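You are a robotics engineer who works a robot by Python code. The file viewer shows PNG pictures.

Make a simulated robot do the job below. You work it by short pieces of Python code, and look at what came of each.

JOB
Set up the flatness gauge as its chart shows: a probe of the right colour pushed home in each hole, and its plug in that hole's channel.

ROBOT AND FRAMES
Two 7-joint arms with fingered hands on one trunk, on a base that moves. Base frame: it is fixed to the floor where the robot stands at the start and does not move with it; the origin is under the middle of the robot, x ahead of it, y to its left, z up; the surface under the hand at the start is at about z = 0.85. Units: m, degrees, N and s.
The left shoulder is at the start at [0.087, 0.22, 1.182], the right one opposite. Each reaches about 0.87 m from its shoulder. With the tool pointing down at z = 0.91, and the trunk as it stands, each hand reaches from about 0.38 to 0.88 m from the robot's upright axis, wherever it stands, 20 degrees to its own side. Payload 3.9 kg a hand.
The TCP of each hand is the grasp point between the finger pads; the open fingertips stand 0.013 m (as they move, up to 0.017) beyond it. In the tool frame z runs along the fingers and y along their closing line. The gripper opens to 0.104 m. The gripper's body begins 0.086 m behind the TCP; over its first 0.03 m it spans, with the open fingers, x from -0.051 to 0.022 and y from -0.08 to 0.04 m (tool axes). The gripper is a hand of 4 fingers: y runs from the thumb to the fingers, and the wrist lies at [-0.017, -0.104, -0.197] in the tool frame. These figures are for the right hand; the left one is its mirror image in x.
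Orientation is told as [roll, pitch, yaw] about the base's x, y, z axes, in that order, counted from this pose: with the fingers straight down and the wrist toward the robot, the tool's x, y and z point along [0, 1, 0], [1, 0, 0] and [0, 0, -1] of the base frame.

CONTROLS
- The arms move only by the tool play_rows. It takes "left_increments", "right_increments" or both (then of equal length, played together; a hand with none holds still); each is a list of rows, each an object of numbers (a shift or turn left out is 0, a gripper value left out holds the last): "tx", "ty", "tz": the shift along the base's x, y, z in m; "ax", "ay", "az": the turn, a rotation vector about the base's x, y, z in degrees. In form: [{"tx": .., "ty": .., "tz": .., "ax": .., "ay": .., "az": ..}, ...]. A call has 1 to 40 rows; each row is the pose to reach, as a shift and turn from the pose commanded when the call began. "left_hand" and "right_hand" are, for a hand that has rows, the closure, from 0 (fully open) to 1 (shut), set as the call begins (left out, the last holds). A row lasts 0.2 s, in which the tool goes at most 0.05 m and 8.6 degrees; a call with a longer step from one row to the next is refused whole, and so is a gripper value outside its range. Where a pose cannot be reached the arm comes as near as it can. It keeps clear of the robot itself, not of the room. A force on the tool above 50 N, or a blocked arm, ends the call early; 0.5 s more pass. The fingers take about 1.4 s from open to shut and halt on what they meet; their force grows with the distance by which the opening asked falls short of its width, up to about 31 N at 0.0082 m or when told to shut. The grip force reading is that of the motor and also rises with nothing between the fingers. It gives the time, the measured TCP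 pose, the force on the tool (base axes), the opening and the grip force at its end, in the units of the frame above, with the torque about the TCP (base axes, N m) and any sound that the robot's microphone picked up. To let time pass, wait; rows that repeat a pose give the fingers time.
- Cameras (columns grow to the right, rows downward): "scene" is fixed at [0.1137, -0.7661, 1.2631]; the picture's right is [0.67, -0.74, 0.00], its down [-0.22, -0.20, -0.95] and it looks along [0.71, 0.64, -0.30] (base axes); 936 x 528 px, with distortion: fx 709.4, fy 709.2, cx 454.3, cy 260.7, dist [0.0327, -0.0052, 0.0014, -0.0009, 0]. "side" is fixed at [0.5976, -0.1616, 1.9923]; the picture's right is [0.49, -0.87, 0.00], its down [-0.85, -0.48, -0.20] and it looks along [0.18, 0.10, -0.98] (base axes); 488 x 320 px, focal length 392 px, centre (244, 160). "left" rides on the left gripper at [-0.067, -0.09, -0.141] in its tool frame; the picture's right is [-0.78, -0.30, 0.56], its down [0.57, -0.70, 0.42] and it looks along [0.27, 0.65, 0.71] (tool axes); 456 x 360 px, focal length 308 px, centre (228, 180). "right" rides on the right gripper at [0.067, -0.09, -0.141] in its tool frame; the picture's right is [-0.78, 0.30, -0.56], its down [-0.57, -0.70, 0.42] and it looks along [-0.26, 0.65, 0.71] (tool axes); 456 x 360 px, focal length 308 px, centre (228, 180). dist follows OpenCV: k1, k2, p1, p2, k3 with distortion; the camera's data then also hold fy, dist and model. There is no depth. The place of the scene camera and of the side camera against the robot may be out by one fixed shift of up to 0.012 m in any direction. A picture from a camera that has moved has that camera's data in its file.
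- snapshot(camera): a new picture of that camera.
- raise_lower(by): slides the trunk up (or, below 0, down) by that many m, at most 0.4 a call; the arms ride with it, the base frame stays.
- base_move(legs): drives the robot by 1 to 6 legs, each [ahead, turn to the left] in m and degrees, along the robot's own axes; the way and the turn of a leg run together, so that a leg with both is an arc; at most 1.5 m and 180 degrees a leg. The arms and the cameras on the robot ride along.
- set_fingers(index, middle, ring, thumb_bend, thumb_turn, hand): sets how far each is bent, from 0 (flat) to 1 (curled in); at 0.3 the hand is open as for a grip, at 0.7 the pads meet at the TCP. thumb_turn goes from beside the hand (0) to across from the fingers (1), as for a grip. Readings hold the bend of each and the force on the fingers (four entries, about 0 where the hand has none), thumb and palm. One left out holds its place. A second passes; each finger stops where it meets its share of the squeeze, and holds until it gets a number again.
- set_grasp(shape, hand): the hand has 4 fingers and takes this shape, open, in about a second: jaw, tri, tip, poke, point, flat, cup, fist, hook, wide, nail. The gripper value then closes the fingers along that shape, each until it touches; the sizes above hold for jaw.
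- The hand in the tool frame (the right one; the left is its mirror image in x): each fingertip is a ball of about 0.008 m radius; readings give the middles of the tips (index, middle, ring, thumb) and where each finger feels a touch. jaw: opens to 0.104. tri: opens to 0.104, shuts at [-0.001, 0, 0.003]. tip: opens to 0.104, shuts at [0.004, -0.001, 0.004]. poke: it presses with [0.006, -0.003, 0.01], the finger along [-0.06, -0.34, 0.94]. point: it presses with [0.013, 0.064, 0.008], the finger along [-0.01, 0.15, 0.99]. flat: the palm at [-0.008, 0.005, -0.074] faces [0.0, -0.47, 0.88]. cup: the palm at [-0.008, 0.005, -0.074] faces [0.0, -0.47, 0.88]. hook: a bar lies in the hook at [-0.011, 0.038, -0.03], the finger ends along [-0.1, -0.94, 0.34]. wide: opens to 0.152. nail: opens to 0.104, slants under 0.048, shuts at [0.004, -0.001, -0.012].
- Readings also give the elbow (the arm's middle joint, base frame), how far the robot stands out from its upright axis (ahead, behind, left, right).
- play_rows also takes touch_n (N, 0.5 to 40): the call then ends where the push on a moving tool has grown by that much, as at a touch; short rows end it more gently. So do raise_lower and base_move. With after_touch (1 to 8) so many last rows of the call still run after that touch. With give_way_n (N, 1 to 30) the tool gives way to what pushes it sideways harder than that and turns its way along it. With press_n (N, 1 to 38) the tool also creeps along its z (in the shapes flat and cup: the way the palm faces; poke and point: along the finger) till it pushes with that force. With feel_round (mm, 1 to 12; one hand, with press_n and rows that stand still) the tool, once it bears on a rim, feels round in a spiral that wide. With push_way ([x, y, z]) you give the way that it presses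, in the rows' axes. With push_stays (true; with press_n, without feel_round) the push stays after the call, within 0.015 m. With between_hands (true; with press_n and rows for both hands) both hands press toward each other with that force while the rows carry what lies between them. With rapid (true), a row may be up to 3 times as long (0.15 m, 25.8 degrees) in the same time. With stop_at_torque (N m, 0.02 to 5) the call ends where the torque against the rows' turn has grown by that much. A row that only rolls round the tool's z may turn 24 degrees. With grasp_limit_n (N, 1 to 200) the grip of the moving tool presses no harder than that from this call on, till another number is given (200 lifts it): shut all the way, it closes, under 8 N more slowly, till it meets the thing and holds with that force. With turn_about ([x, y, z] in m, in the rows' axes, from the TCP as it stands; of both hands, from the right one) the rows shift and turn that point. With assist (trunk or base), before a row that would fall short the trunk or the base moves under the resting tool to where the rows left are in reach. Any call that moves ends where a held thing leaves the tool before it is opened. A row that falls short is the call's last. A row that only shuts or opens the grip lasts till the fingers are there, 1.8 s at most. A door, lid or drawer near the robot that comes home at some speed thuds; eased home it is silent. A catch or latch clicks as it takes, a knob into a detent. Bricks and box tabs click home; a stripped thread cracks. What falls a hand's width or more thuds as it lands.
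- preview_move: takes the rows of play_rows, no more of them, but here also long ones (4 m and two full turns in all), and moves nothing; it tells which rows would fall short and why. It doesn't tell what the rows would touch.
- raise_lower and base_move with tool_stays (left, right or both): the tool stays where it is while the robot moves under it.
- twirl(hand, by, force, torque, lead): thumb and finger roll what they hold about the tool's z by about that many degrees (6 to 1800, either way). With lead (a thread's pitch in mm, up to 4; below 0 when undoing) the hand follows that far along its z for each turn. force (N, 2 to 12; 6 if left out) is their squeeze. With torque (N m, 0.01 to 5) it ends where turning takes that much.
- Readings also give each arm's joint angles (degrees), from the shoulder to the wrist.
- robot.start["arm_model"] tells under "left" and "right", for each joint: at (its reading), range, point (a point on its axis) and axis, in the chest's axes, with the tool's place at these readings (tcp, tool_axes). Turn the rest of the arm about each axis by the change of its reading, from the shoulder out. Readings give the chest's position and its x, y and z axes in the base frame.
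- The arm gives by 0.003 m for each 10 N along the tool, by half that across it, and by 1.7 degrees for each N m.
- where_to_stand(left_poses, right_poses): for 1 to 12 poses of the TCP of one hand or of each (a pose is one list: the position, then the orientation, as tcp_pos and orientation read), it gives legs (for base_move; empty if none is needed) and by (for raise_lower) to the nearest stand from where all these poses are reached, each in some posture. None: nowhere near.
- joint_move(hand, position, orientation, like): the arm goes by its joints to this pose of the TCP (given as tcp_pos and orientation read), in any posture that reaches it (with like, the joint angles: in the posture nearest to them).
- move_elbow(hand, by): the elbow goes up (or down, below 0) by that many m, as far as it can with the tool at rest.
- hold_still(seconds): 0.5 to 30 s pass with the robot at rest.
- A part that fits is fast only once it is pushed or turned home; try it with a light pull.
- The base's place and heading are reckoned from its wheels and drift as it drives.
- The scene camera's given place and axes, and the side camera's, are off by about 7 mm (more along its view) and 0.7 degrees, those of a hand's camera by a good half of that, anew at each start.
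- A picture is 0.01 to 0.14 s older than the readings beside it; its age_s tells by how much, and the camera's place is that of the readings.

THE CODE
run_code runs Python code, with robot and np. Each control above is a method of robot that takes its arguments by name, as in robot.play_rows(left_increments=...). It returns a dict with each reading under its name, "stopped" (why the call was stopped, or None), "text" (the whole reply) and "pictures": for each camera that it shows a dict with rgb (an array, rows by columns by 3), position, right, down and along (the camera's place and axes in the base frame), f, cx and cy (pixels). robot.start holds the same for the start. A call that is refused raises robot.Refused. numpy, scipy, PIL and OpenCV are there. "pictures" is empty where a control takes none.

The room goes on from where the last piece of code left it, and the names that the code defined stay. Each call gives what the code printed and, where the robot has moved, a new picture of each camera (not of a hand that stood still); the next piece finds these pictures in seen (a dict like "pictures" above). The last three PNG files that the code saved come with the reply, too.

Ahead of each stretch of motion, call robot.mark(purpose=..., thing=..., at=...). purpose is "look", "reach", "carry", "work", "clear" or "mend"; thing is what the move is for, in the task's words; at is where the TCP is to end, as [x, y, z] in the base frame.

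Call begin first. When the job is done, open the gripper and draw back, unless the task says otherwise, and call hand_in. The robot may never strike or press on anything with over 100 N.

Request:
begin()

```text
The code runs in /workdir/runs/start0.
time_s: 0.0
left_tcp_pos: [0.5553, 0.1913, 1.1928]
left_orientation: [0.1, -0.1, 0.0]
left_wrist_force: [0.1, -0.1, 0.1]
left_wrist_torque: [0.0, -0.02, 0.01]
left_grip_width: 0.1034
left_finger_force: 0.2
left_shape: jaw
left_bend: [0.3, 0.3, 0.3, 0.3, 0.98]
left_finger forces: [0.0, 0.0, 0.1, 0.0, 0.0, 0.0]
left_fingertips: [[-0.012, 0.059, 0.0027], [0.0113, 0.06, 0.0038], [0.035, 0.0603, 0.0], [-0.0005, -0.0607, 0.0008]]
left_joint angles: [58.1, 49.8, -15.5, 118.7, 56.4, -115.2, 49.8]
left_elbow: [0.3147, 0.3952, 1.1259]
right_tcp_pos: [0.5464, -0.2376, 1.1363]
right_orientation: [0.1, 0.0, -0.1]
right_wrist_force: [-0.1, 0.0, -0.5]
right_wrist_torque: [-0.03, 0.0, -0.01]
right_grip_width: 0.1036
right_finger_force: 0.0
right_shape: jaw
right_bend: [0.3, 0.3, 0.3, 0.3, 0.98]
right_finger forces: [0.0, 0.1, 0.0, 0.1, 0.0, 0.1]
right_fingertips: [[0.0119, 0.0593, 0.003], [-0.0103, 0.0603, 0.0032], [-0.0342, 0.0596, 0.0], [0.0003, -0.0606, 0.0007]]
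right_joint angles: [70.7, 92.6, -49.1, 128.4, 79.9, -75.4, 57.9]
right_elbow: [0.1846, -0.4844, 1.2522]
trunk travel left (down, up): [-0.625, 0.315]
robot x, y, heading: [0.0004, -0.001, 0.1]
stands out: [0.632, 0.235, 0.472, 0.556]
chest position: [0.0009, 0.0004, 1.172]
chest axes: [[1.0, 0.0, -0.0002], [0.0, 1.0, 0.0], [0.0002, 0.0, 1.0]]
at 0 s; pictures: scene, right, left, side
```

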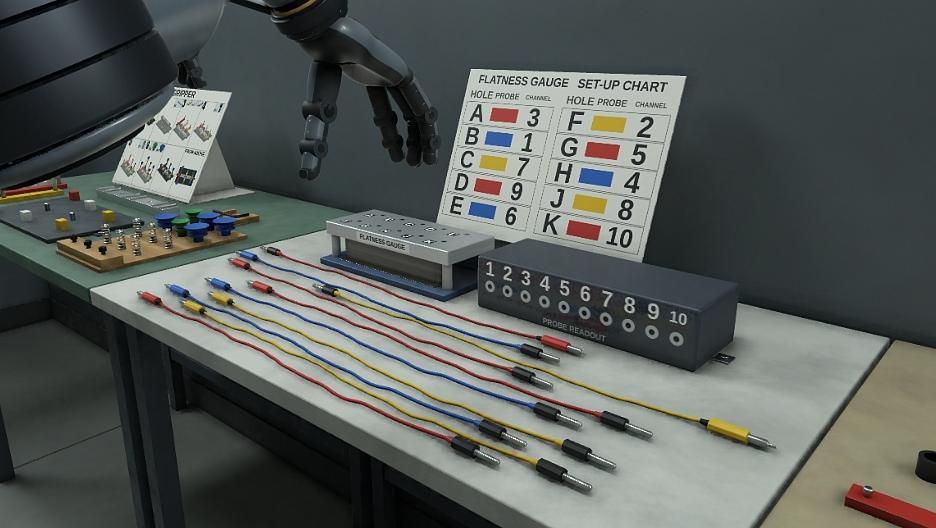

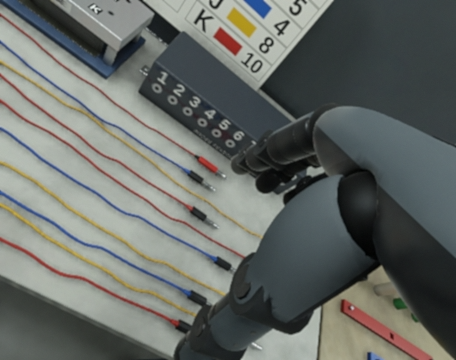

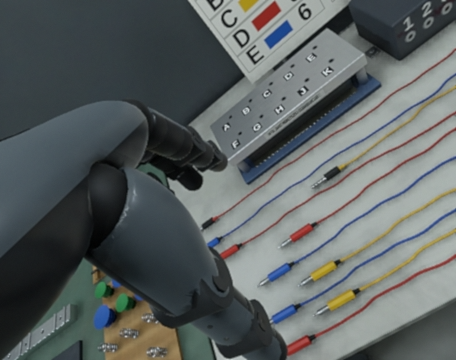

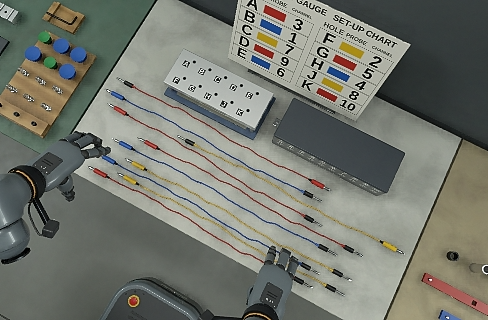

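```python
from PIL import Image
import cv2, json
S=robot.start
print(S.keys())
for k,p in S['pictures'].items():
    print(k,{a:(b if a!='rgb' else b.shape) for a,b in p.items()})
def up(p,box,s,name):
    im=Image.fromarray(p['rgb'] if isinstance(p,dict) else p).crop(box)
    im=im.resize((int(im.width*s),int(im.height*s)),Image.BICUBIC); im.save(name); return im
P0=S['pictures']
up(P0['scene'],(120,190,520,400),4,'a.png')
up(P0['scene'],(420,220,820,510),4,'b.png')
up(P0['side'],(60,20,440,320),4,'c.png')
print(S['arm_model'])
```

```text
dict_keys(['stopped', 'text', 'time_s', 'left_tcp_pos', 'left_orientation', 'left_wrist_force', 'left_wrist_torque', 'left_grip_width', 'left_finger_force', 'left_shape', 'left_bend', 'left_finger forces', 'left_fingertips', 'left_joint angles', 'left_elbow', 'right_tcp_pos', 'right_orientation', 'right_wrist_force', 'right_wrist_torque', 'right_grip_width', 'right_finger_force', 'right_shape', 'right_bend', 'right_finger forces', 'right_fingertips', 'right_joint angles', 'right_elbow', 'trunk travel left (down, up)', 'robot x, y, heading', 'stands out', 'chest position', 'chest axes', 'pictures', 'arm_model'])
scene {'position': array([ 0.1137, -0.7661,  1.2631]), 'right': array([ 0.6712, -0.7413,  0.    ]), 'down': array([-0.2232, -0.2021, -0.9536]), 'along': array([ 0.7069,  0.64  , -0.3012]), 'f': 709.4, 'cx': 454.3, 'cy': 260.7, 'fy': 709.2, 'dist': array([ 0.0327, -0.0052,  0.0014, -0.0009,  0.    ]), 'model': 'radial', 'age_s': 0.045, 'rgb': (528, 936, 3)}
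right {'position': array([ 0.4557, -0.1713,  1.2779]), 'right': array([ 0.2969, -0.7766,  0.5557]), 'down': array([-0.7011, -0.5723, -0.4253]), 'along': array([ 0.6483, -0.2634, -0.7143]), 'f': 308.3, 'cx': 228.0, 'cy': 180.0, 'age_s': 0.035, 'rgb': (360, 456, 3)}
left {'position': array([0.4643, 0.1252, 1.3338]), 'right': array([-0.2959, -0.7757, -0.5575]), 'down': array([-0.7016,  0.5725, -0.4243]), 'along': array([ 0.6482,  0.2655, -0.7136]), 'f': 308.3, 'cx': 228.0, 'cy': 180.0, 'age_s': 0.05, 'rgb': (360, 456, 3)}
side {'position': array([ 0.5976, -0.1616,  1.9923]), 'right': array([ 0.489 , -0.8723,  0.    ]), 'down': array([-0.8543, -0.4789, -0.2024]), 'along': array([ 0.1765,  0.0989, -0.9793]), 'f': 391.8, 'cx': 244.0, 'cy': 160.0, 'age_s': 0.049, 'rgb': (320, 488, 3)}
{'left': {'at': [58.1, 49.77, -15.55, 118.71, 56.44, -115.17, 49.85], 'range': [[-66.0, 170.0], [-23.0, 147.0], [-147.0, 147.0], [2.0, 144.0], [-164.0, 164.0], [-115.0, 115.0], [-172.0, 172.0]], 'point': [[0.0698, 0.1536, 0.0001], [0.0872, 0.2202, 0.0093], [0.1493, 0.2763, -0.0138], [0.3129, 0.3941, -0.0485], [0.3636, 0.3293, 0.0291], [0.4499, 0.2087, 0.2175], [0.483, 0.2087, 0.1736]], 'axis': [[0.0001, -0.9553, -0.2955], [0.5283, -0.2509, 0.8112], [-0.7154, -0.646, 0.2661], [0.2989, -0.6273, -0.7192], [-0.2103, 0.6918, -0.6908], [-0.6104, -0.6449, -0.4599], [-0.6017, -0.0001, 0.7987]], 'slides': [False, False, False, False, False, False, False], 'tcp': [0.5543, 0.1919, 0.0209], 'tool_axes': [[-0.0001, 1.0, 0.0], [1.0, 0.0001, -0.0001], [-0.0001, 0.0, -1.0]]}, 'right': {'at': [70.75, 92.64, -49.12, 128.38, 79.85, -75.44, 57.86], 'range': [[-66.0, 170.0], [-23.0, 147.0], [-147.0, 147.0], [2.0, 144.0], [-164.0, 164.0], [-115.0, 115.0], [-172.0, 172.0]], 'point': [[0.0698, -0.1535, 0.0001], [0.0892,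 -0.2189, 0.0132], [0.1097, -0.3013, 0.0312], [0.1847, -0.4847, 0.0822], [0.2685, -0.4121, 0.1046], [0.4407, -0.2552, 0.1613], [0.4738, -0.2552, 0.1174]], 'axis': [[-0.0001, -0.9553, 0.2955], [-0.3296, -0.279, -0.902], [0.2371, -0.9492, 0.207], [-0.349, 0.1156, 0.93], [0.5635, 0.8188, 0.1096], [0.6756, -0.5331, 0.5093], [0.6018, -0.0003, -0.7987]], 'slides': [False, False, False, False, False, False, False], 'tcp': [0.5452, -0.2384, -0.0352], 'tool_axes': [[0.0013, 1.0, 0.0006], [1.0, -0.0013, 0.0], [0.0, 0.0006, -1.0]]}}
at 0 s; pictures: a.png, b.png, c.png
```

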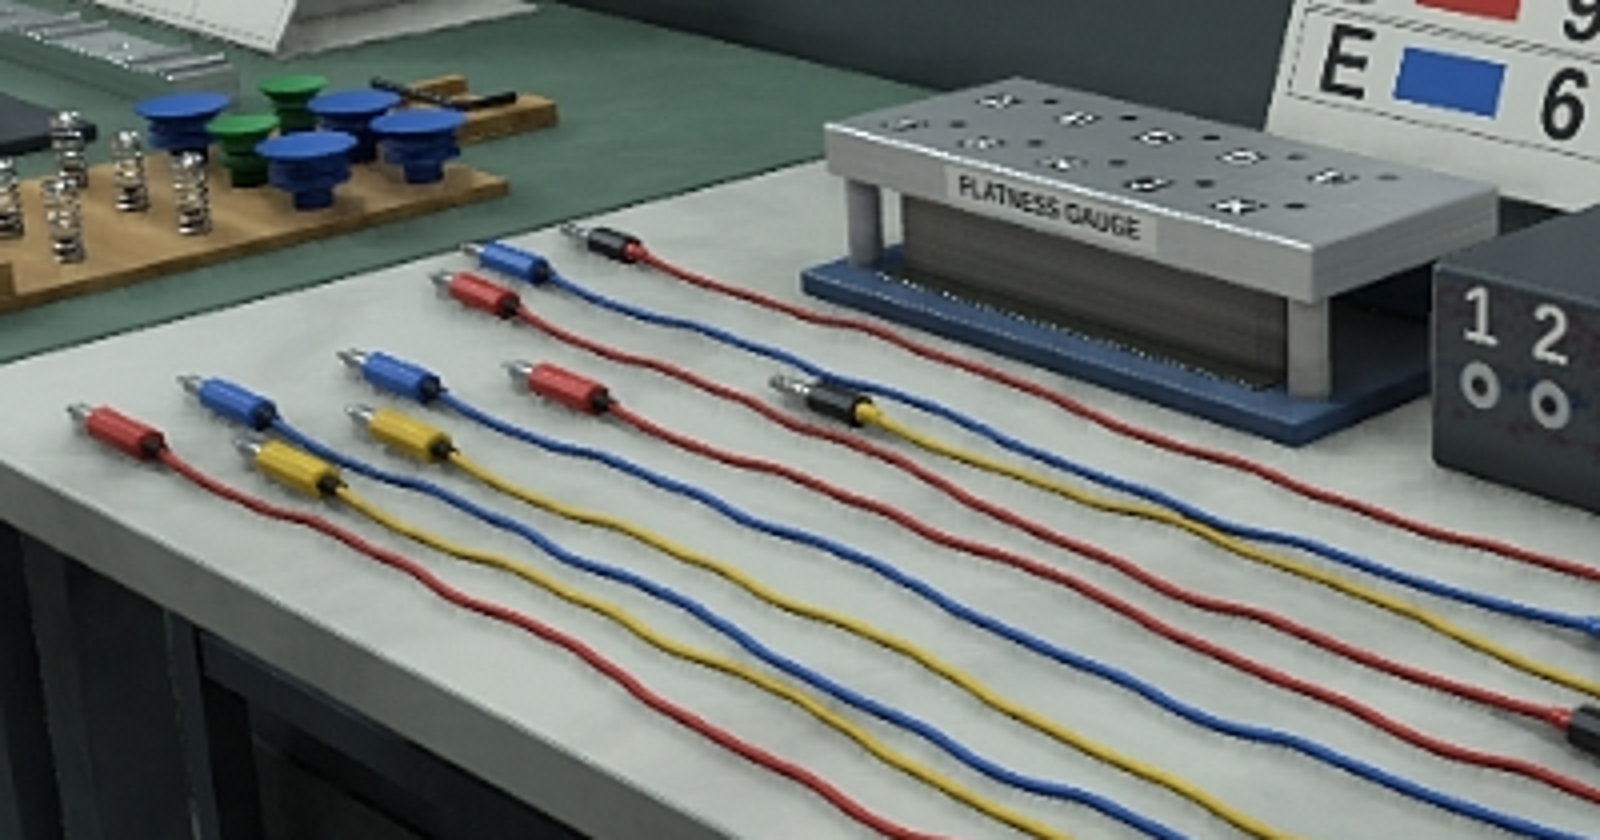

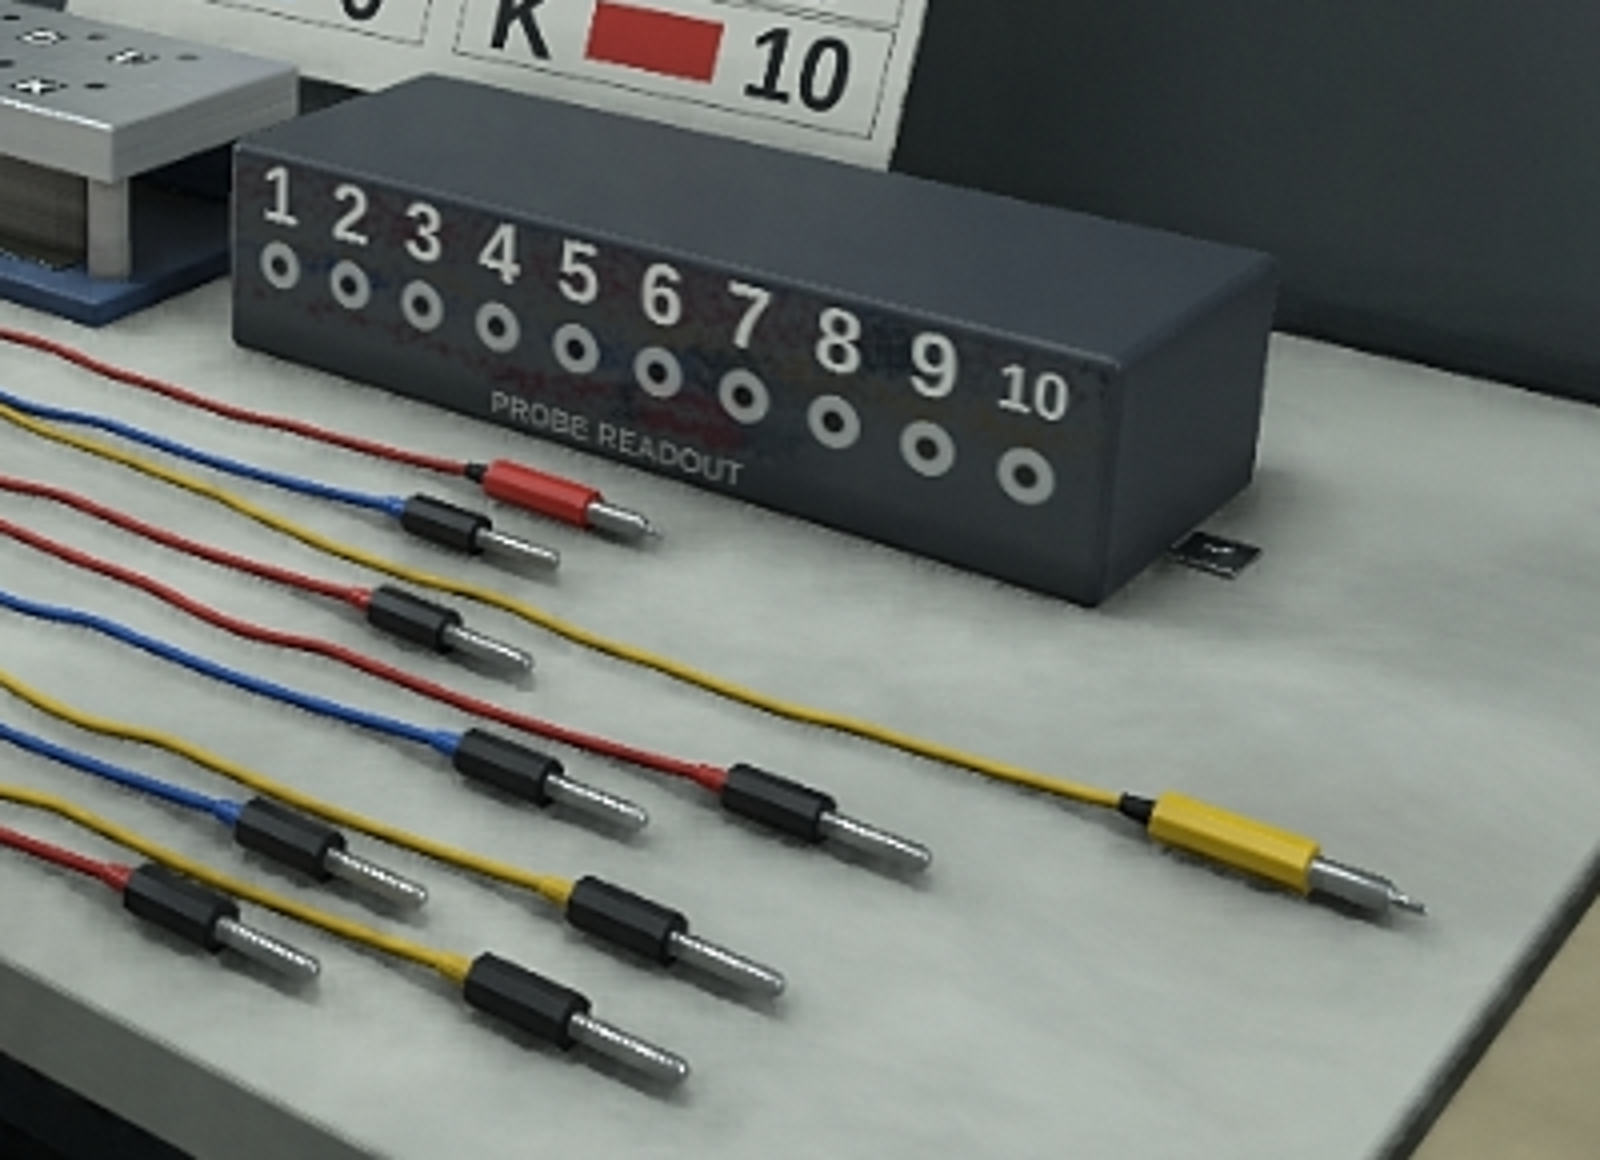

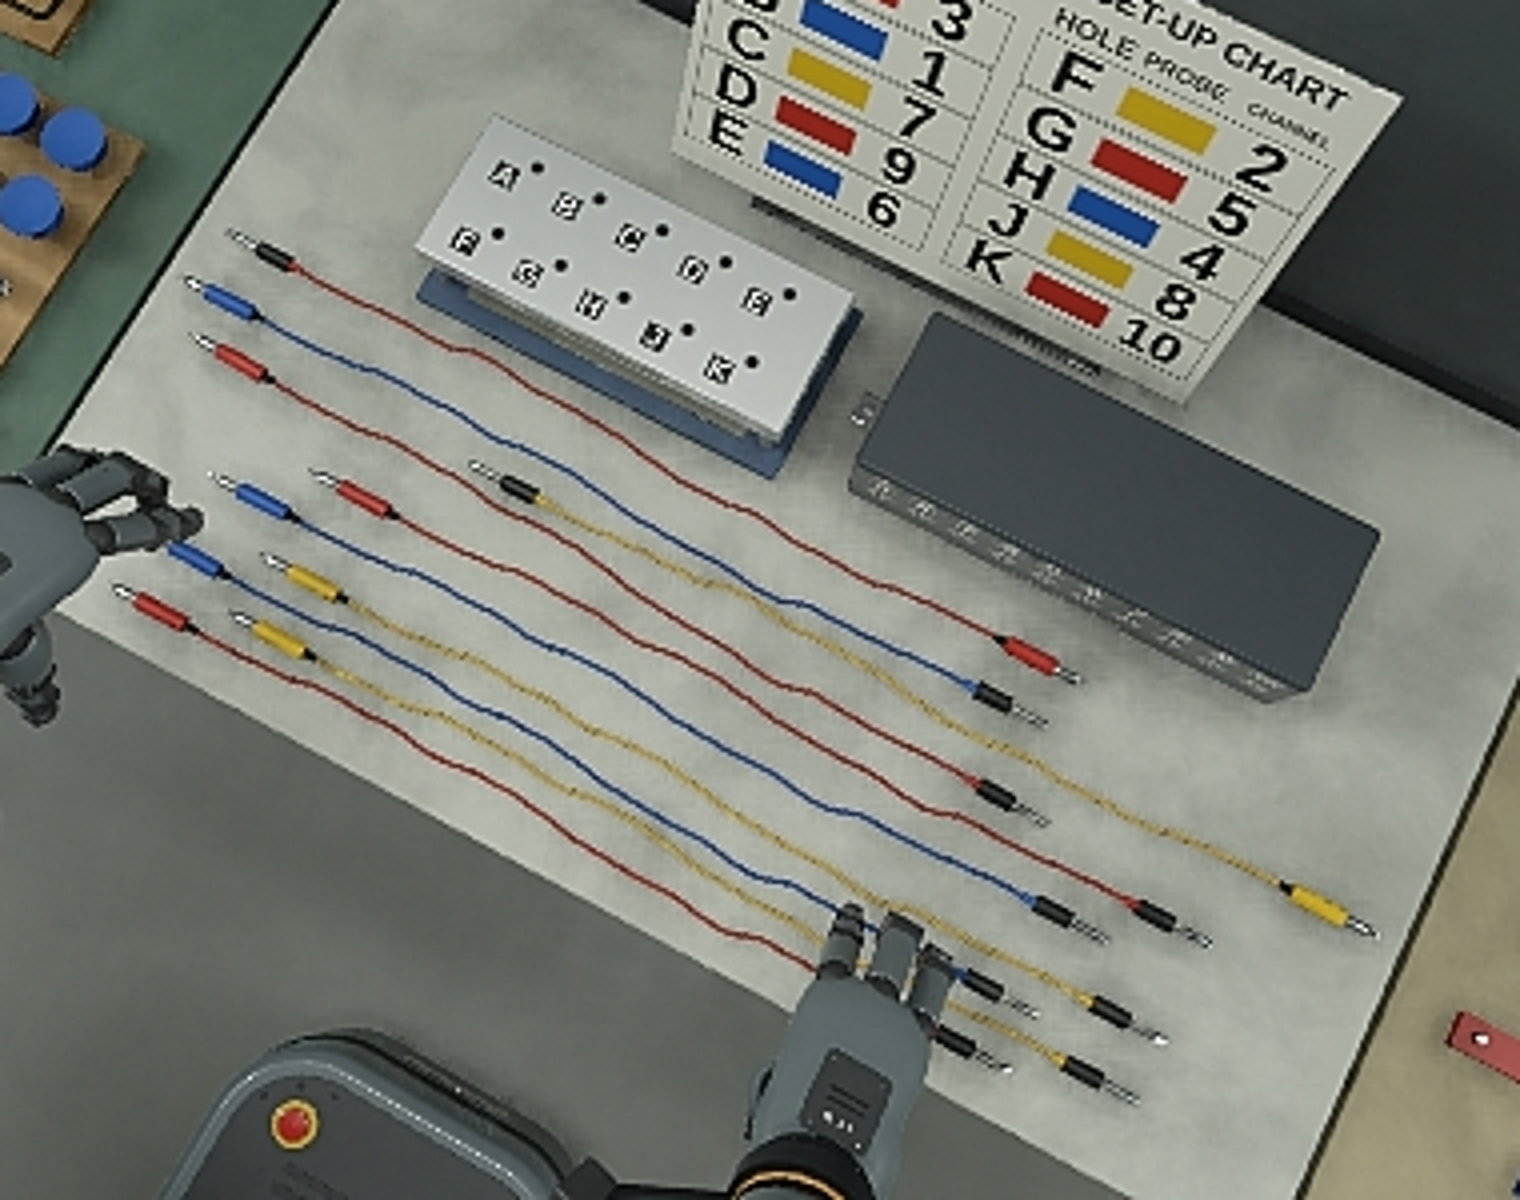

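```python
import time
def snap(cam,n=1):
    ps=[robot.snapshot(camera=cam)['pictures'][cam] for i in range(n)]
    p=dict(ps[-1]); p['rgb']=np.mean([q['rgb'].astype(float) for q in ps],0).round().astype(np.uint8); return p
t=time.time()
P0={c:snap(c,6) for c in ['scene','side','left','right']}
print(time.time()-t)
up(P0['left'],(180,10,456,360),4,'a.png')
up(P0['right'],(0,0,300,360),4,'b.png')
up(P0['scene'],(310,195,510,310),8,'c.png')
```

```text
10.488983154296875
at 0 s; pictures: a.png, b.png, c.png
```

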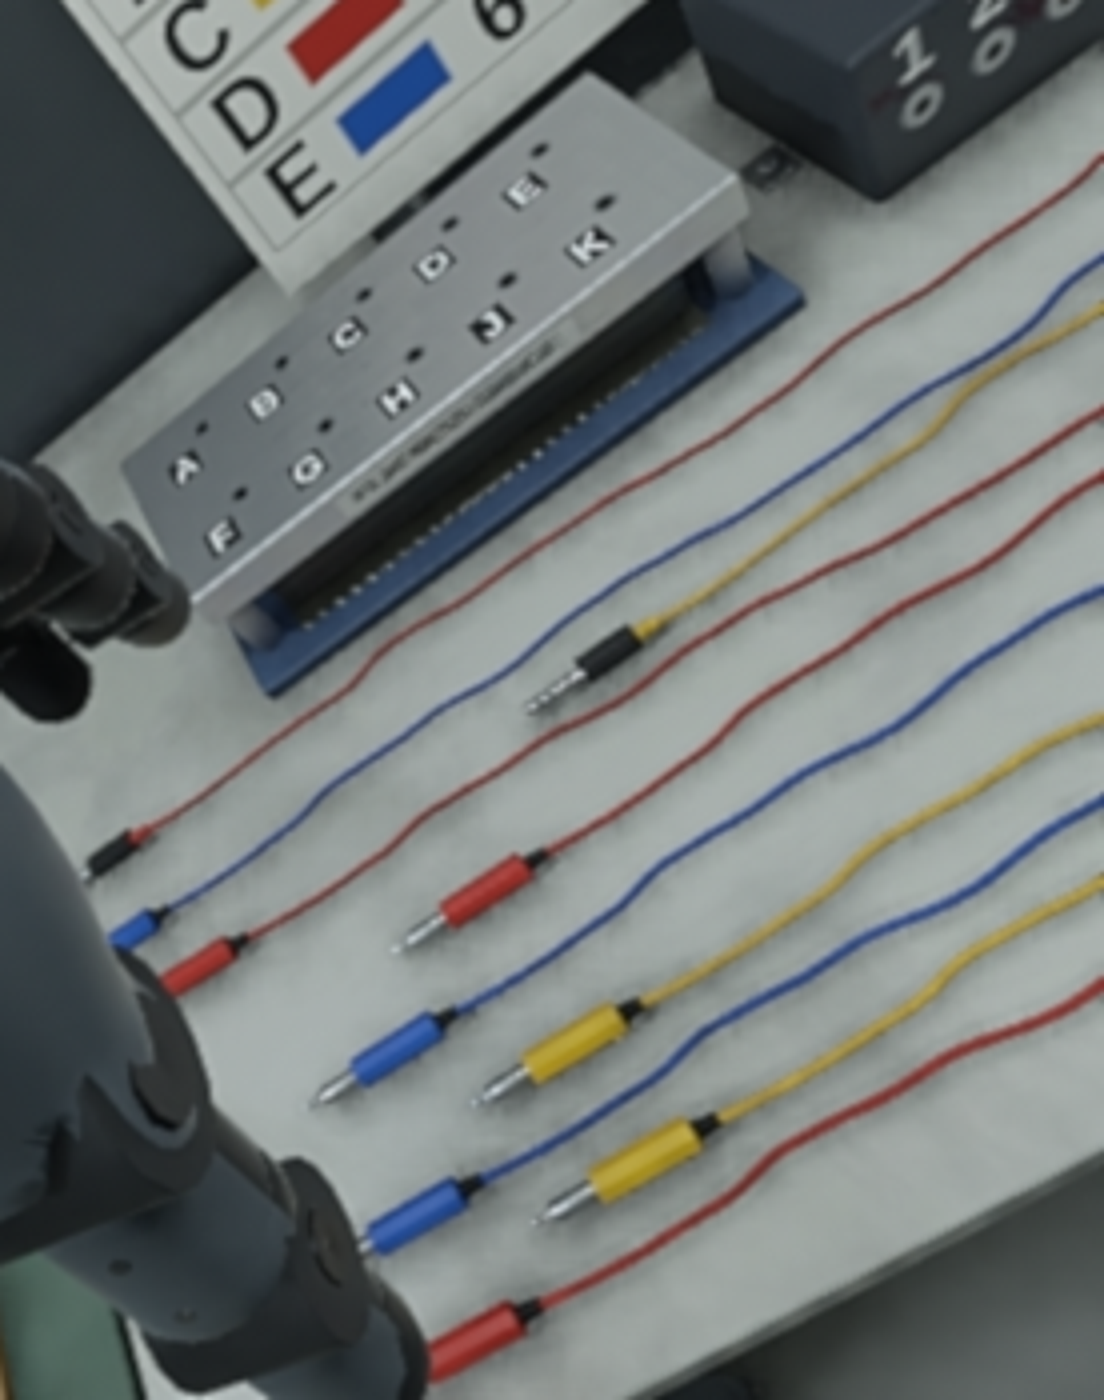

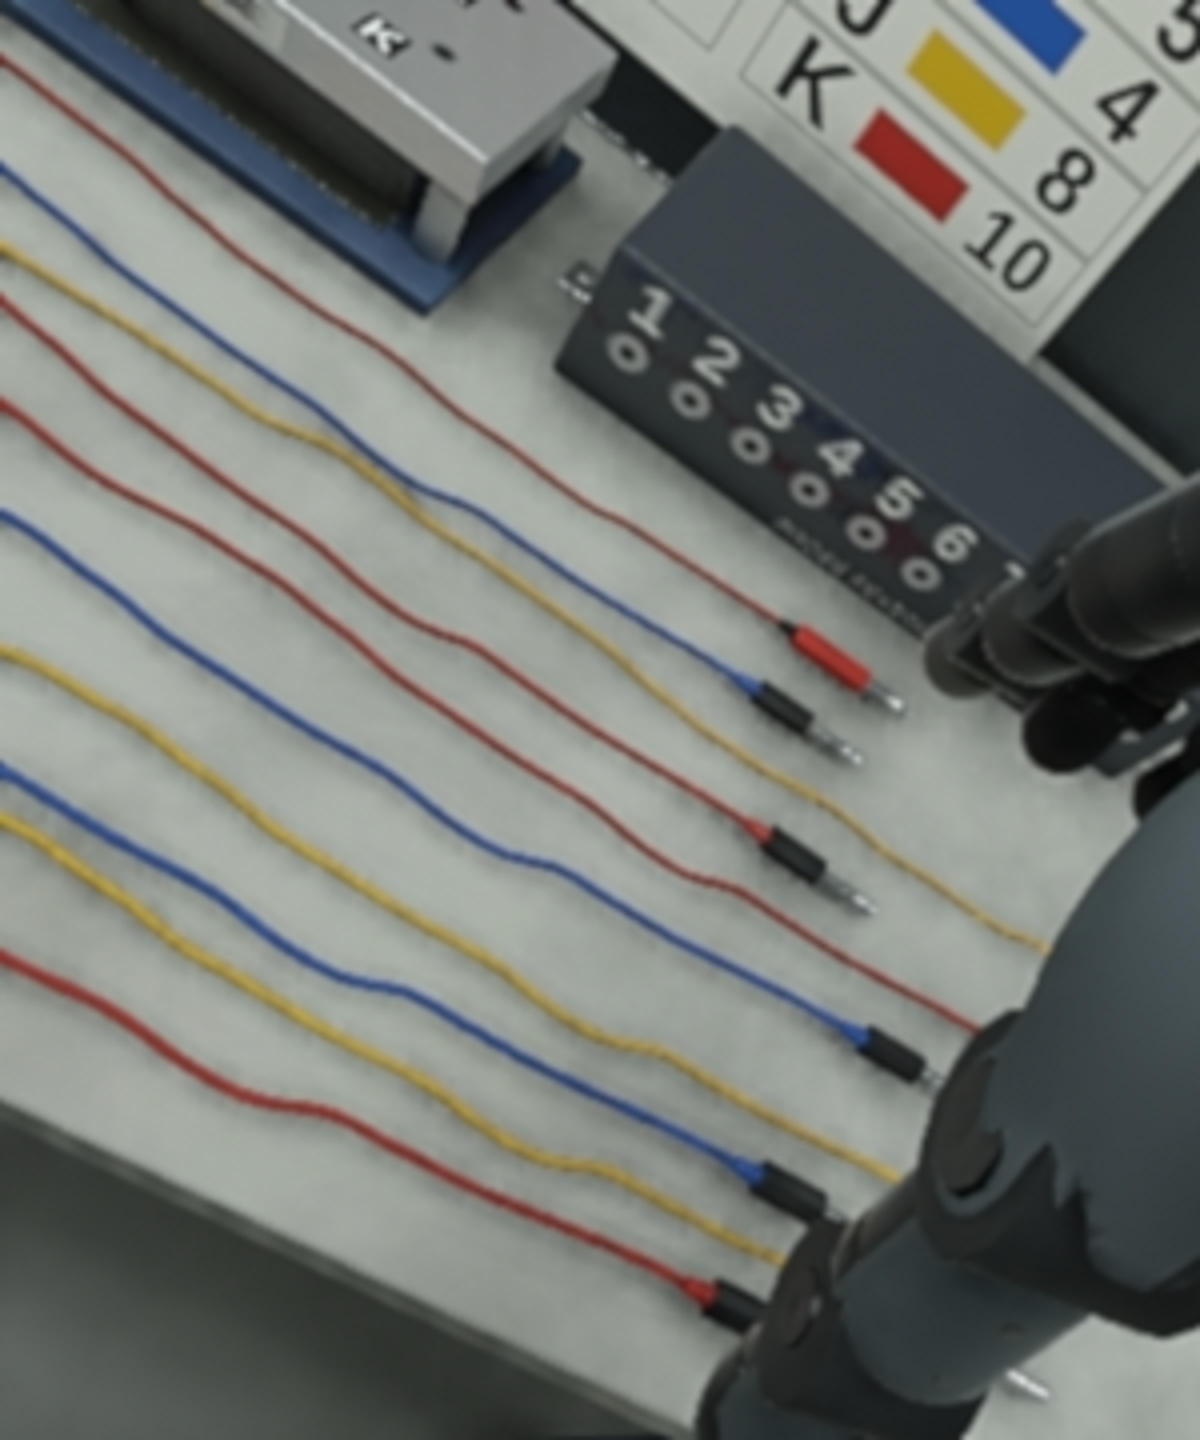

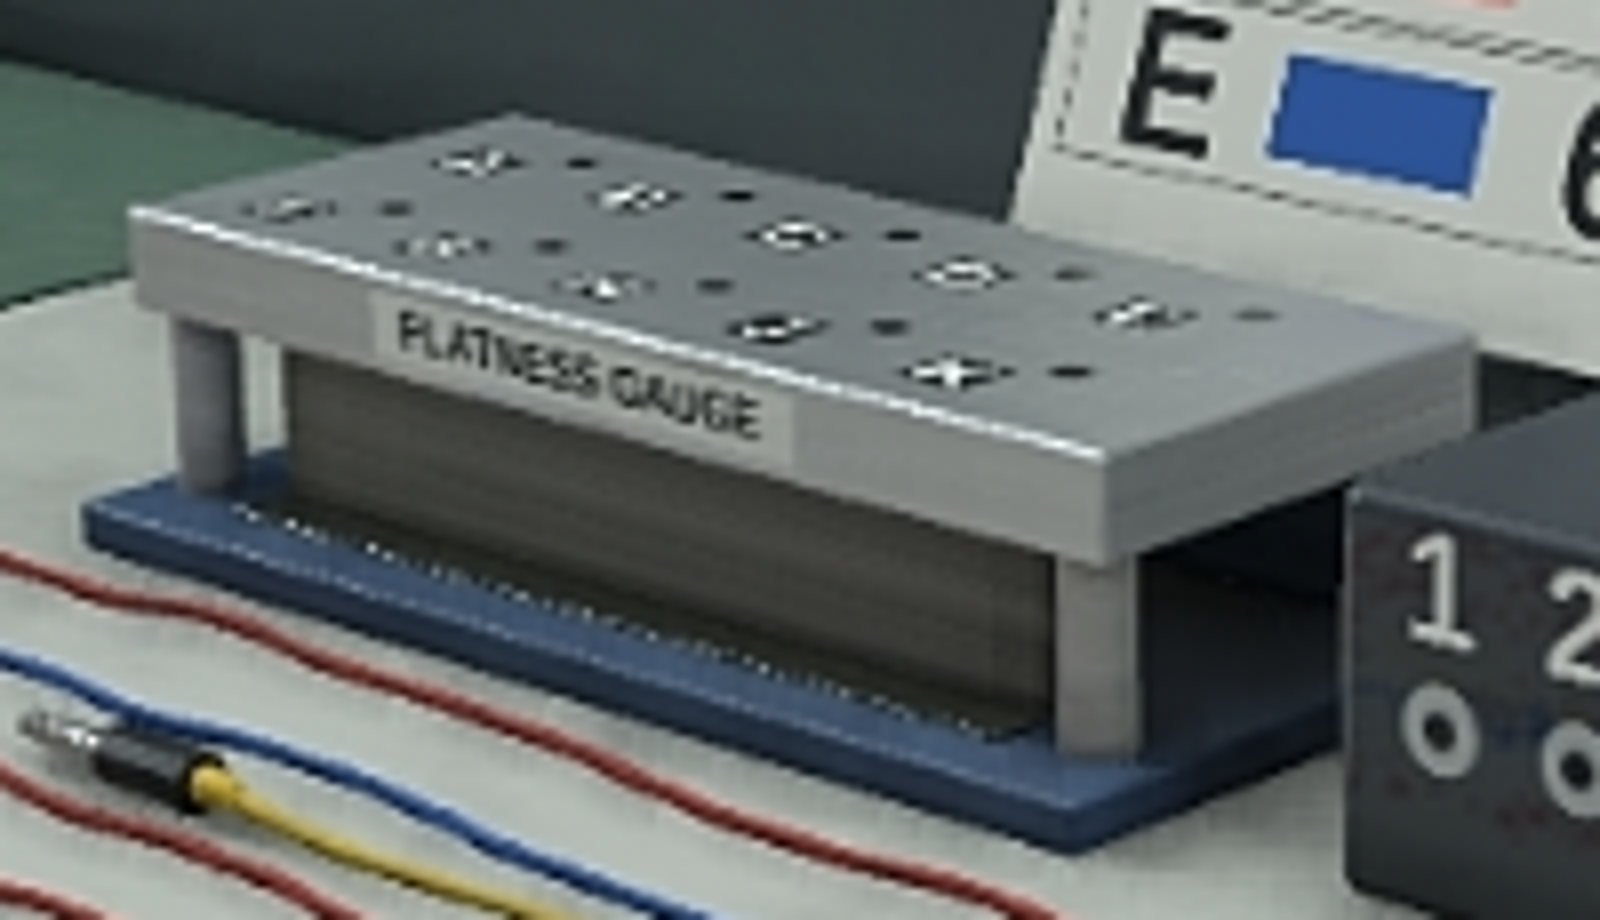

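```python
from scipy.spatial.transform import Rotation as Rot
from scipy.optimize import least_squares
np.set_printoptions(precision=4,suppress=True,linewidth=160)
def camR(p): 
    R=np.array([p['right'],p['down'],p['along']],float).T
    u,s,vt=np.linalg.svd(R); return u@vt
def proj(p,X):
    X=np.atleast_2d(X); Y=(X-p['position'])@camR(p)
    x=Y[:,0]/Y[:,2]; y=Y[:,1]/Y[:,2]
    if 'dist' in p:
        k1,k2,p1,p2,k3=p['dist']; r2=x*x+y*y; g=1+k1*r2+k2*r2**2+k3*r2**3
        x,y=x*g+2*p1*x*y+p2*(r2+2*x*x), y*g+p1*(r2+2*y*y)+2*p2*x*y
    return np.stack([p['cx']+p['f']*x,p['cy']+p.get('fy',p['f'])*y],1)
def ray(p,uv):
    K=np.array([[p['f'],0,p['cx']],[0,p.get('fy',p['f']),p['cy']],[0,0,1]])
    xy=cv2.undistortPoints(np.array(uv,float).reshape(1,1,2),K,np.array(p.get('dist',np.zeros(5)),float)).ravel()
    d=camR(p)@np.array([xy[0],xy[1],1]); return d/np.linalg.norm(d)
def onz(p,uv,z):
    d=ray(p,uv); return p['position']+d*(z-p['position'][2])/d[2]
def tri(obs):
    A=np.zeros((3,3));b=np.zeros(3)
    for p,uv in obs:
        d=ray(p,uv);M=np.eye(3)-np.outer(d,d);A+=M;b+=M@p['position']
    X=np.linalg.solve(A,b); return X,[np.round(proj(p,X)[0]-uv,1) for p,uv in obs]
def cent(p,uv,r,sign=-1):
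    g=p['rgb'].astype(float).mean(2); u,v=uv
    for it in range(4):
        yy,xx=np.mgrid[int(v-r-3):int(v+r+4),int(u-r-3):int(u+r+4)]
        yy=yy.clip(0,g.shape[0]-1);xx=xx.clip(0,g.shape[1]-1)
        w=g[yy,xx]; d=np.hypot(xx+.5-u,yy+.5-v)
        bg=np.median(w[(d>r)&(d<r+2)])
        a=(sign*(w-bg)).clip(0)*(d<=r); a=(a-0.15*a.max()).clip(0)
        u=((xx+.5)*a).sum()/a.sum(); v=((yy+.5)*a).sum()/a.sum()
    return np.array([u,v])
O={}
def add(n,c,uv): O.setdefault(n,{})[c]=np.array(uv,float)
H='ABCDEFGHJK'
for n,(u,v) in zip(H,[(580,162),(738,196),(902,236),(1075,274),(1254,316),(396,208),(550,246),(715,286),(890,327),(1072,372)]):
    add(n,'scene',cent(P0['scene'],(310+u/8,195+v/8),3))
for n,(u,v) in zip(H,[(537,167),(599,198),(661,230),(725,262),(789,294),(498,233),(560,265),(623,297),(687,329),(751,362)]):
    add(n,'side',cent(P0['side'],(60+u/4,20+v/4),2.5))
for n,(u,v) in zip(H,[(202,428),(282,362),(364,295),(450,222),(541,150),(240,493),(326,426),(415,355),(507,279),(605,202)]):
    add(n,'left',cent(P0['left'],(180+u/4,10+v/4),3))
add('K','right',cent(P0['right'],(443/4,52/4),4))
for i,(u,v) in enumerate([(280,265),(350,285),(422,305),(497,327),(576,349),(658,372),(743,396),(833,422),(927,449),(1026,476)]):
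    add('s%d'%(i+1),'scene',cent(P0['scene'],(420+u/4,220+v/4),8,1))
for i,(u,v) in enumerate([(628,353),(690,399),(751,444),(809,489),(866,532),(921,574)]):
    add('s%d'%(i+1),'right',cent(P0['right'],(u/4,v/4),6.5,1))
for i,(u,v) in enumerate([(922,106),(992,52)]):
    add('s%d'%(i+1),'left',cent(P0['left'],(180+u/4,10+v/4),7,1))
for n,o in O.items():
    if len(o)>1: print(n,*tri([(P0[c],uv) for c,uv in o.items()]))
    else: print(n,o)
```

```text
A [0.9757 0.2115 0.9353] [array([-6.2,  4. ]), array([ 1.2, -1. ]), array([-0.7, -4.8])]
B [0.9766 0.1596 0.9357] [array([-6.4,  4.4]), array([ 1.3, -0.9]), array([-0.9, -5. ])]
C [0.9781 0.1077 0.935 ] [array([-6.3,  4.5]), array([ 1.4, -0.9]), array([-0.8, -5. ])]
D [0.9788 0.0559 0.9351] [array([-6.1,  4.7]), array([ 1.3, -0.8]), array([-0.9, -5.1])]
E [0.9801 0.0039 0.9349] [array([-6.4,  5. ]), array([ 1.5, -0.8]), array([-0.8, -5.3])]
F [0.9174 0.21   0.936 ] [array([-6.5,  4. ]), array([ 1.2, -0.9]), array([-0.8, -5.1])]
G [0.9184 0.1581 0.9359] [array([-6.4,  4.2]), array([ 1.2, -0.8]), array([-0.9, -5.2])]
H [0.9194 0.1063 0.9358] [array([-6.4,  4.5]), array([ 1.2, -0.8]), array([-1. , -5.3])]
J [0.9207 0.0544 0.9356] [array([-6.5,  4.8]), array([ 1.3, -0.8]), array([-1. , -5.5])]
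K [0.9214 0.0024 0.9323] [array([-6.4,  6.9]), array([ 1.4, -0.1]), array([-0.2, -4.4]), array([ 1.4, -4.1])]
s1 [ 0.8918 -0.1235  0.8919] [array([-5.4,  7.7]), array([ 2. , -3.6]), array([ 0.8, -5.2])]
s2 [ 0.8924 -0.1566  0.8917] [array([-5.4,  7.9]), array([ 1.9, -3.5]), array([ 0.9, -5.5])]
s3 [ 0.8879 -0.1944  0.8995] [array([-4.8,  4.9]), array([ 4.8, -2.7])]
s4 [ 0.8883 -0.2273  0.8995] [array([-4.8,  5. ]), array([ 4.6, -2.6])]
s5 [ 0.8891 -0.2599  0.8996] [array([-4.7,  5.2]), array([ 4.5, -2.6])]
s6 [ 0.8898 -0.2926  0.8993] [array([-4.8,  5.4]), array([ 4.4, -2.6])]
s7 {'scene': array([606.0707, 319.0293])}
s8 {'scene': array([628.5437, 325.3905])}
s9 {'scene': array([651.9462, 332.0966])}
s10 {'scene': array([676.537 , 338.9296])}
at 0 s; pictures: none, as the robot has not moved
```

```python
def colblob(p,uv,col,r):
    im=p['rgb'].astype(float); u,v=uv
    yy,xx=np.mgrid[0:im.shape[0],0:im.shape[1]]
    R_,G_,B_=im[...,0],im[...,1],im[...,2]
    s={'r':R_-np.maximum(G_,B_),'b':B_-R_,'y':np.minimum(R_,G_)-B_,'k':110-im.max(2)}[col]
    return s
# corners (hand picked from enlargements)
add('gFR','scene',(310+1105/8,195+458/8)); add('gFR','left',(180+738/4,10+175/4)); add('gFR','right',(485/4,166/4)); add('gFR','side',(60+777/4,20+434/4))
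add('gBR','scene',(310+1476/8,195+336/8)); add('gBR','left',(180+587/4,10+72/4)); add('gBR','right',(617/4,53/4)); add('gBR','side',(60+854/4,20+296/4))
add('gBL','scene',(310+515/8,195+114/8)); add('gBL','left',(180+120/4,10+466/4)); add('gBL','side',(60+494/4,20+116/4))
add('gFL','scene',(310+130/8,195+208/8)); add('gFL','side',(60+415/4,20+247/4))
add('bFL','scene',(420+236/4,220+146/4)); add('bFL','right',(622/4,246/4)); add('bFL','left',(180+851/4,10+66/4)); add('bFL','side',(60+857/4,20+459/4))
add('bBL','scene',(420+437/4,220+74/4)); add('bBL','right',(730/4,124/4)); add('bBL','side',(60+933/4,20+312/4))
add('bFR','scene',(420+1117/4,220+363/4)); add('bFR','side',(60+1309/4,20+689/4))
add('bBR','scene',(420+1277/4,220+256/4)); add('bBR','side',(60+1380/4,20+533/4))
add('bFLb','scene',(420+234/4,220+343/4)); add('bFLb','right',(555/4,368/4)); add('bFLb','left',(180+880/4,10+202/4))
# lead ends: body centres
sa=lambda u,v:(120+u/4,190+v/4); sb=lambda u,v:(420+u/4,220+v/4); sd=lambda u,v:(60+u/4,20+v/4); sl=lambda u,v:(180+u/4,10+v/4); sr=lambda u,v:(u/4,v/4)
Lb={'1L':dict(scene=sa(612,244),side=sd(274,257),left=sl(110,854)),
'2L':dict(scene=sa(513,263),side=sd(229,301)),
'3L':dict(scene=sa(838,404),side=sd(519,489),left=sl(608,652)),
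'4L':dict(scene=sa(482,294),side=sd(240,361)),
'5L':dict(scene=sa(567,388),side=sd(363,499),left=sl(487,890)),
'6L':dict(scene=sa(400,377),side=sd(262,500),left=sl(397,1049)),
'7L':dict(scene=sa(409,435),side=sd(313,582),left=sl(574,1045)),
'8L':dict(scene=sa(236,403),side=sd(196,559),left=sl(417,1216)),
'9L':dict(scene=sa(297,470),side=sd(279,639),left=sl(645,1161)),
'10L':dict(scene=sa(123,433),side=sd(160,610)),
'1R':dict(scene=sb(542,494),side=sd(1031,656),right=sr(831,659)),
'2R':dict(scene=sb(446,525),side=sd(993,696),right=sr(783,707)),
'3R':dict(scene=sb(1234,842),side=sd(1319,905)),
'4R':dict(scene=sb(413,619),side=sd(996,794),right=sr(794,855)),
'5R':dict(scene=sb(778,803),side=sd(1156,915)),
'6R':dict(scene=sb(508,767),side=sd(1053,912),right=sr(892,1055)),
'7R':dict(scene=sb(628,921),side=sd(1111,1011)),
'8R':dict(scene=sb(290,838),side=sd(983,986),right=sr(789,1191)),
'9R':dict(scene=sb(527,1001),side=sd(1083,1072)),
'10R':dict(scene=sb(181,908),side=sd(956,1043))}
for n,o in Lb.items():
    for c,uv in o.items(): add(n,c,uv)
def corr(p,d):  # d: position shift and rotation, both in the camera's axes
    q=dict(p); R=camR(p); q['position']=p['position']+R@d[:3]; R2=R@Rot.from_rotvec(d[3:6]).as_matrix()
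    q['right'],q['down'],q['along']=R2.T; return q
cams=['scene','side','left','right']
names=[n for n in O if len(O[n])>1]
X0=np.array([tri([(P0[c],uv) for c,uv in O[n].items()])[0] for n in names])
def res(x):
    D=x[:24].reshape(4,6); X=x[24:-2].reshape(-1,3); r=[]
    Q={c:corr(P0[c],D[i]) for i,c in enumerate(cams)}
    for c in cams:
        idx=[i for i,n in enumerate(names) if c in O[n]]
        uv=np.array([O[names[i]][c] for i in idx]); w=np.array([0.15 if (names[i] in H or names[i][0]=='s') else 0.4 for i in idx])
        r+=list(((proj(Q[c],X[idx])-uv)/w[:,None]).ravel())
    for i,c in enumerate(cams):
        s=(0.008,0.007) if i<2 else (0.0025,0.004)
        r+=list(D[i,:3]/s[0])+list(D[i,3:]/s[1])
    for i,n in enumerate(names):
        if n in Lb: r.append((X[i,2]-x[-2])/0.0007)
        if n in H: r.append((X[i,2]-x[-1])/0.0002)
    return np.array(r)
sol=least_squares(res,np.r_[np.zeros(24),X0.ravel(),0.856,0.93],x_scale=0.001)
D0=sol.x[:24].reshape(4,6); XX=dict(zip(names,sol.x[24:-2].reshape(-1,3)))
print(sol.cost,len(sol.fun),sol.x[-2:]);print(D0)
Q0={c:corr(P0[c],D0[i]) for i,c in enumerate(cams)}
for n in names: print(n,XX[n],[np.round(proj(Q0[c],XX[n])[0]-uv,1) for c,uv in O[n].items()])
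```

```text
44.903953597343495 302 [0.8589 0.9317]
[[-0.0015  0.0118 -0.0015 -0.0014 -0.0118  0.0015]
 [-0.0023  0.008  -0.0033  0.0009  0.003  -0.0003]
 [ 0.0006 -0.0011 -0.0008  0.0038  0.0057 -0.0009]
 [-0.0009 -0.0019  0.0002  0.0021 -0.0002  0.0001]]
A [0.9671 0.2103 0.9316] [array([ 0.1, -0.2]), array([-0.,  0.]), array([0.1, 0.1])]
B [0.9683 0.1585 0.9317] [array([0. , 0.1]), array([0., 0.]), array([-0.1, -0. ])]
C [0.9695 0.1065 0.9315] [array([-0. , -0.1]), array([0., 0.]), array([ 0., -0.])]
D [0.9702 0.0549 0.9317] [array([ 0.2, -0.1]), array([-0.2,  0.1]), array([-0. ,  0.1])]
E [0.9718 0.0029 0.9316] [array([-0.,  0.]), array([-0.1, -0. ]), array([-0. , -0.1])]
F [0.9094 0.209  0.9316] [array([-0., -0.]), array([ 0.1, -0. ]), array([0., 0.])]
G [0.9105 0.1571 0.9317] [array([ 0., -0.]), array([-0., -0.]), array([0., 0.])]
H [0.9115 0.1052 0.9317] [array([0. , 0.1]), array([-0., -0.]), array([0., 0.])]
J [0.9129 0.0533 0.9317] [array([-0.1,  0.1]), array([-0. , -0.1]), array([-0. , -0.1])]
K [0.9139 0.0016 0.9317] [array([0. , 0.1]), array([-0.1, -0. ]), array([-0. , -0.1]), array([-0.1,  0. ])]
s1 [ 0.8841 -0.1224  0.8917] [array([ 0., -0.]), array([ 0. , -0.1]), array([0.1, 0.1])]
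s2 [ 0.8848 -0.1552  0.8916] [array([-0.,  0.]), array([0., 0.]), array([-0., -0.])]
s3 [ 0.8858 -0.188   0.8916] [array([ 0., -0.]), array([-0.,  0.])]
s4 [ 0.8861 -0.2211  0.8918] [array([ 0., -0.]), array([-0.,  0.])]
s5 [ 0.8868 -0.2539  0.8919] [array([ 0., -0.]), array([-0.,  0.])]
s6 [ 0.8876 -0.2868  0.8918] [array([-0.,  0.]), array([ 0., -0.])]
gFR [ 0.8778 -0.0408  0.93  ] [array([-0.5,  0.2]), array([0.1, 0.2]), array([ 0.4, -0.3]), array([ 0.6, -0.1])]
gBR [ 0.9957 -0.0378  0.9305] [array([ 0. , -0.5]), array([0.3, 0.2]), array([-0.3,  0.3]), array([ 0.3, -0.6])]
gBL [0.9879 0.2594 0.9311] [array([-0.4,  0.3]), array([-0. , -0.4]), array([ 0.2, -0.2])]
gFL [0.871  0.2564 0.9311] [array([ 0.1, -0. ]), array([-0.1,  0. ])]
bFL [ 0.8863 -0.0982  0.9334] [array([ 0.1, -0.1]), array([-0.2,  0.2]), array([-0.3, -0.2]), array([0. , 0.4])]
bBL [ 1.0127 -0.0948  0.933 ] [array([-1.3,  0.7]), array([ 1.1, -0.2]), array([ 0.9, -0.6])]
bFR [ 0.8943 -0.4416  0.9345] [array([ 0.2, -0.1]), array([-0.4,  0. ])]
bBR [ 1.0177 -0.4396  0.9357] [array([-0.1,  0. ]), array([ 0.2, -0. ])]
bFLb [ 0.8862 -0.0983  0.854 ] [array([ 0.3, -0.3]), array([-0.3,  0.2]), array([0. , 0.1])]
1L [0.8307 0.3755 0.8591] [array([ 0.1, -0. ]), array([-0.1, -0.2]), array([0.2, 0.2])]
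2L [0.783  0.3856 0.8587] [array([ 0. , -0.1]), array([0. , 0.1])]
3L [0.7645 0.1155 0.859 ] [array([ 0.2, -0.2]), array([0.2, 0. ]), array([0. , 0.4])]
4L [0.7466 0.3522 0.859 ] [array([0., 0.]), array([-0.1,  0. ])]
5L [0.701  0.2124 0.8592] [array([0.1, 0.1]), array([0.3, 0.1]), array([-0.2,  0.3])]
6L [0.6631 0.2774 0.8589] [array([-0., -0.]), array([0.3, 0.3]), array([-0.2,  0. ])]
7L [0.629  0.2119 0.859 ] [array([-0.3,  0.2]), array([-0. ,  0.2]), array([-0.1, -0.3])]
8L [0.6023 0.2974 0.859 ] [array([0., 0.]), array([-0.1, -0.2]), array([0.1, 0. ])]
9L [0.5815 0.2102 0.8589] [array([-0.3,  0. ]), array([0.3, 0.1]), array([-0.1, -0.1])]
10L [0.5566 0.2988 0.8588] [array([ 0. , -0.1]), array([-0. ,  0.1])]
1R [ 0.8391 -0.2746  0.859 ] [array([0., 0.]), array([-0.1,  0. ]), array([-0., -0.])]
2R [ 0.7991 -0.2648  0.8586] [array([ 0.1, -0.2]), array([0.2, 0.3]), array([-0.2, -0.1])]
3R [ 0.7802 -0.5326  0.8591] [array([0.1, 0. ]), array([-0.4, -0. ])]
4R [ 0.7375 -0.2984  0.8589] [array([ 0.1, -0. ]), array([-0. ,  0.2]), array([-0.1, -0.1])]
5R [ 0.7177 -0.4357  0.8588] [array([ 0., -0.]), array([-0.1,  0.1])]
6R [ 0.6842 -0.3718  0.859 ] [array([0., 0.]), array([0.1, 0.1]), array([-0.1, -0.1])]
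7R [ 0.6433 -0.4374  0.8586] [array([ 0. , -0.1]), array([-0.1,  0.2])]
8R [ 0.6156 -0.3512  0.859 ] [array([-0.1,  0.1]), array([ 0. , -0.2]), array([0.2, 0. ])]
9R [ 0.598  -0.439   0.8589] [array([-0.1, -0. ]), array([0.2, 0. ])]
10R [ 0.5719 -0.3524  0.8591] [array([0. , 0.1]), array([-0.1, -0.1])]
at 0 s; pictures: none, as the robot has not moved
```

```python
up(P0['scene'],(690,405,790,460),14,'a.png')
up(P0['scene'],(520,425,630,500),12,'b.png')
def topview(p,x0,x1,y0,y1,z,res=0.0005):
    xs=np.arange(x1,x0,-res); ys=np.arange(y1,y0,-res)
    G=np.stack(np.meshgrid(xs,ys,indexing='ij'),-1).reshape(-1,2)
    uv=proj(p,np.c_[G,np.full(len(G),z)]).reshape(len(xs),len(ys),2)-.5
    return cv2.remap(p['rgb'],uv[...,0].astype(np.float32),uv[...,1].astype(np.float32),cv2.INTER_CUBIC)
Image.fromarray(topview(Q0['side'],0.45,1.2,-0.7,0.5,0.859,0.00075)).save('c.png')
```

```text
at 0 s; pictures: a.png, b.png, c.png
```

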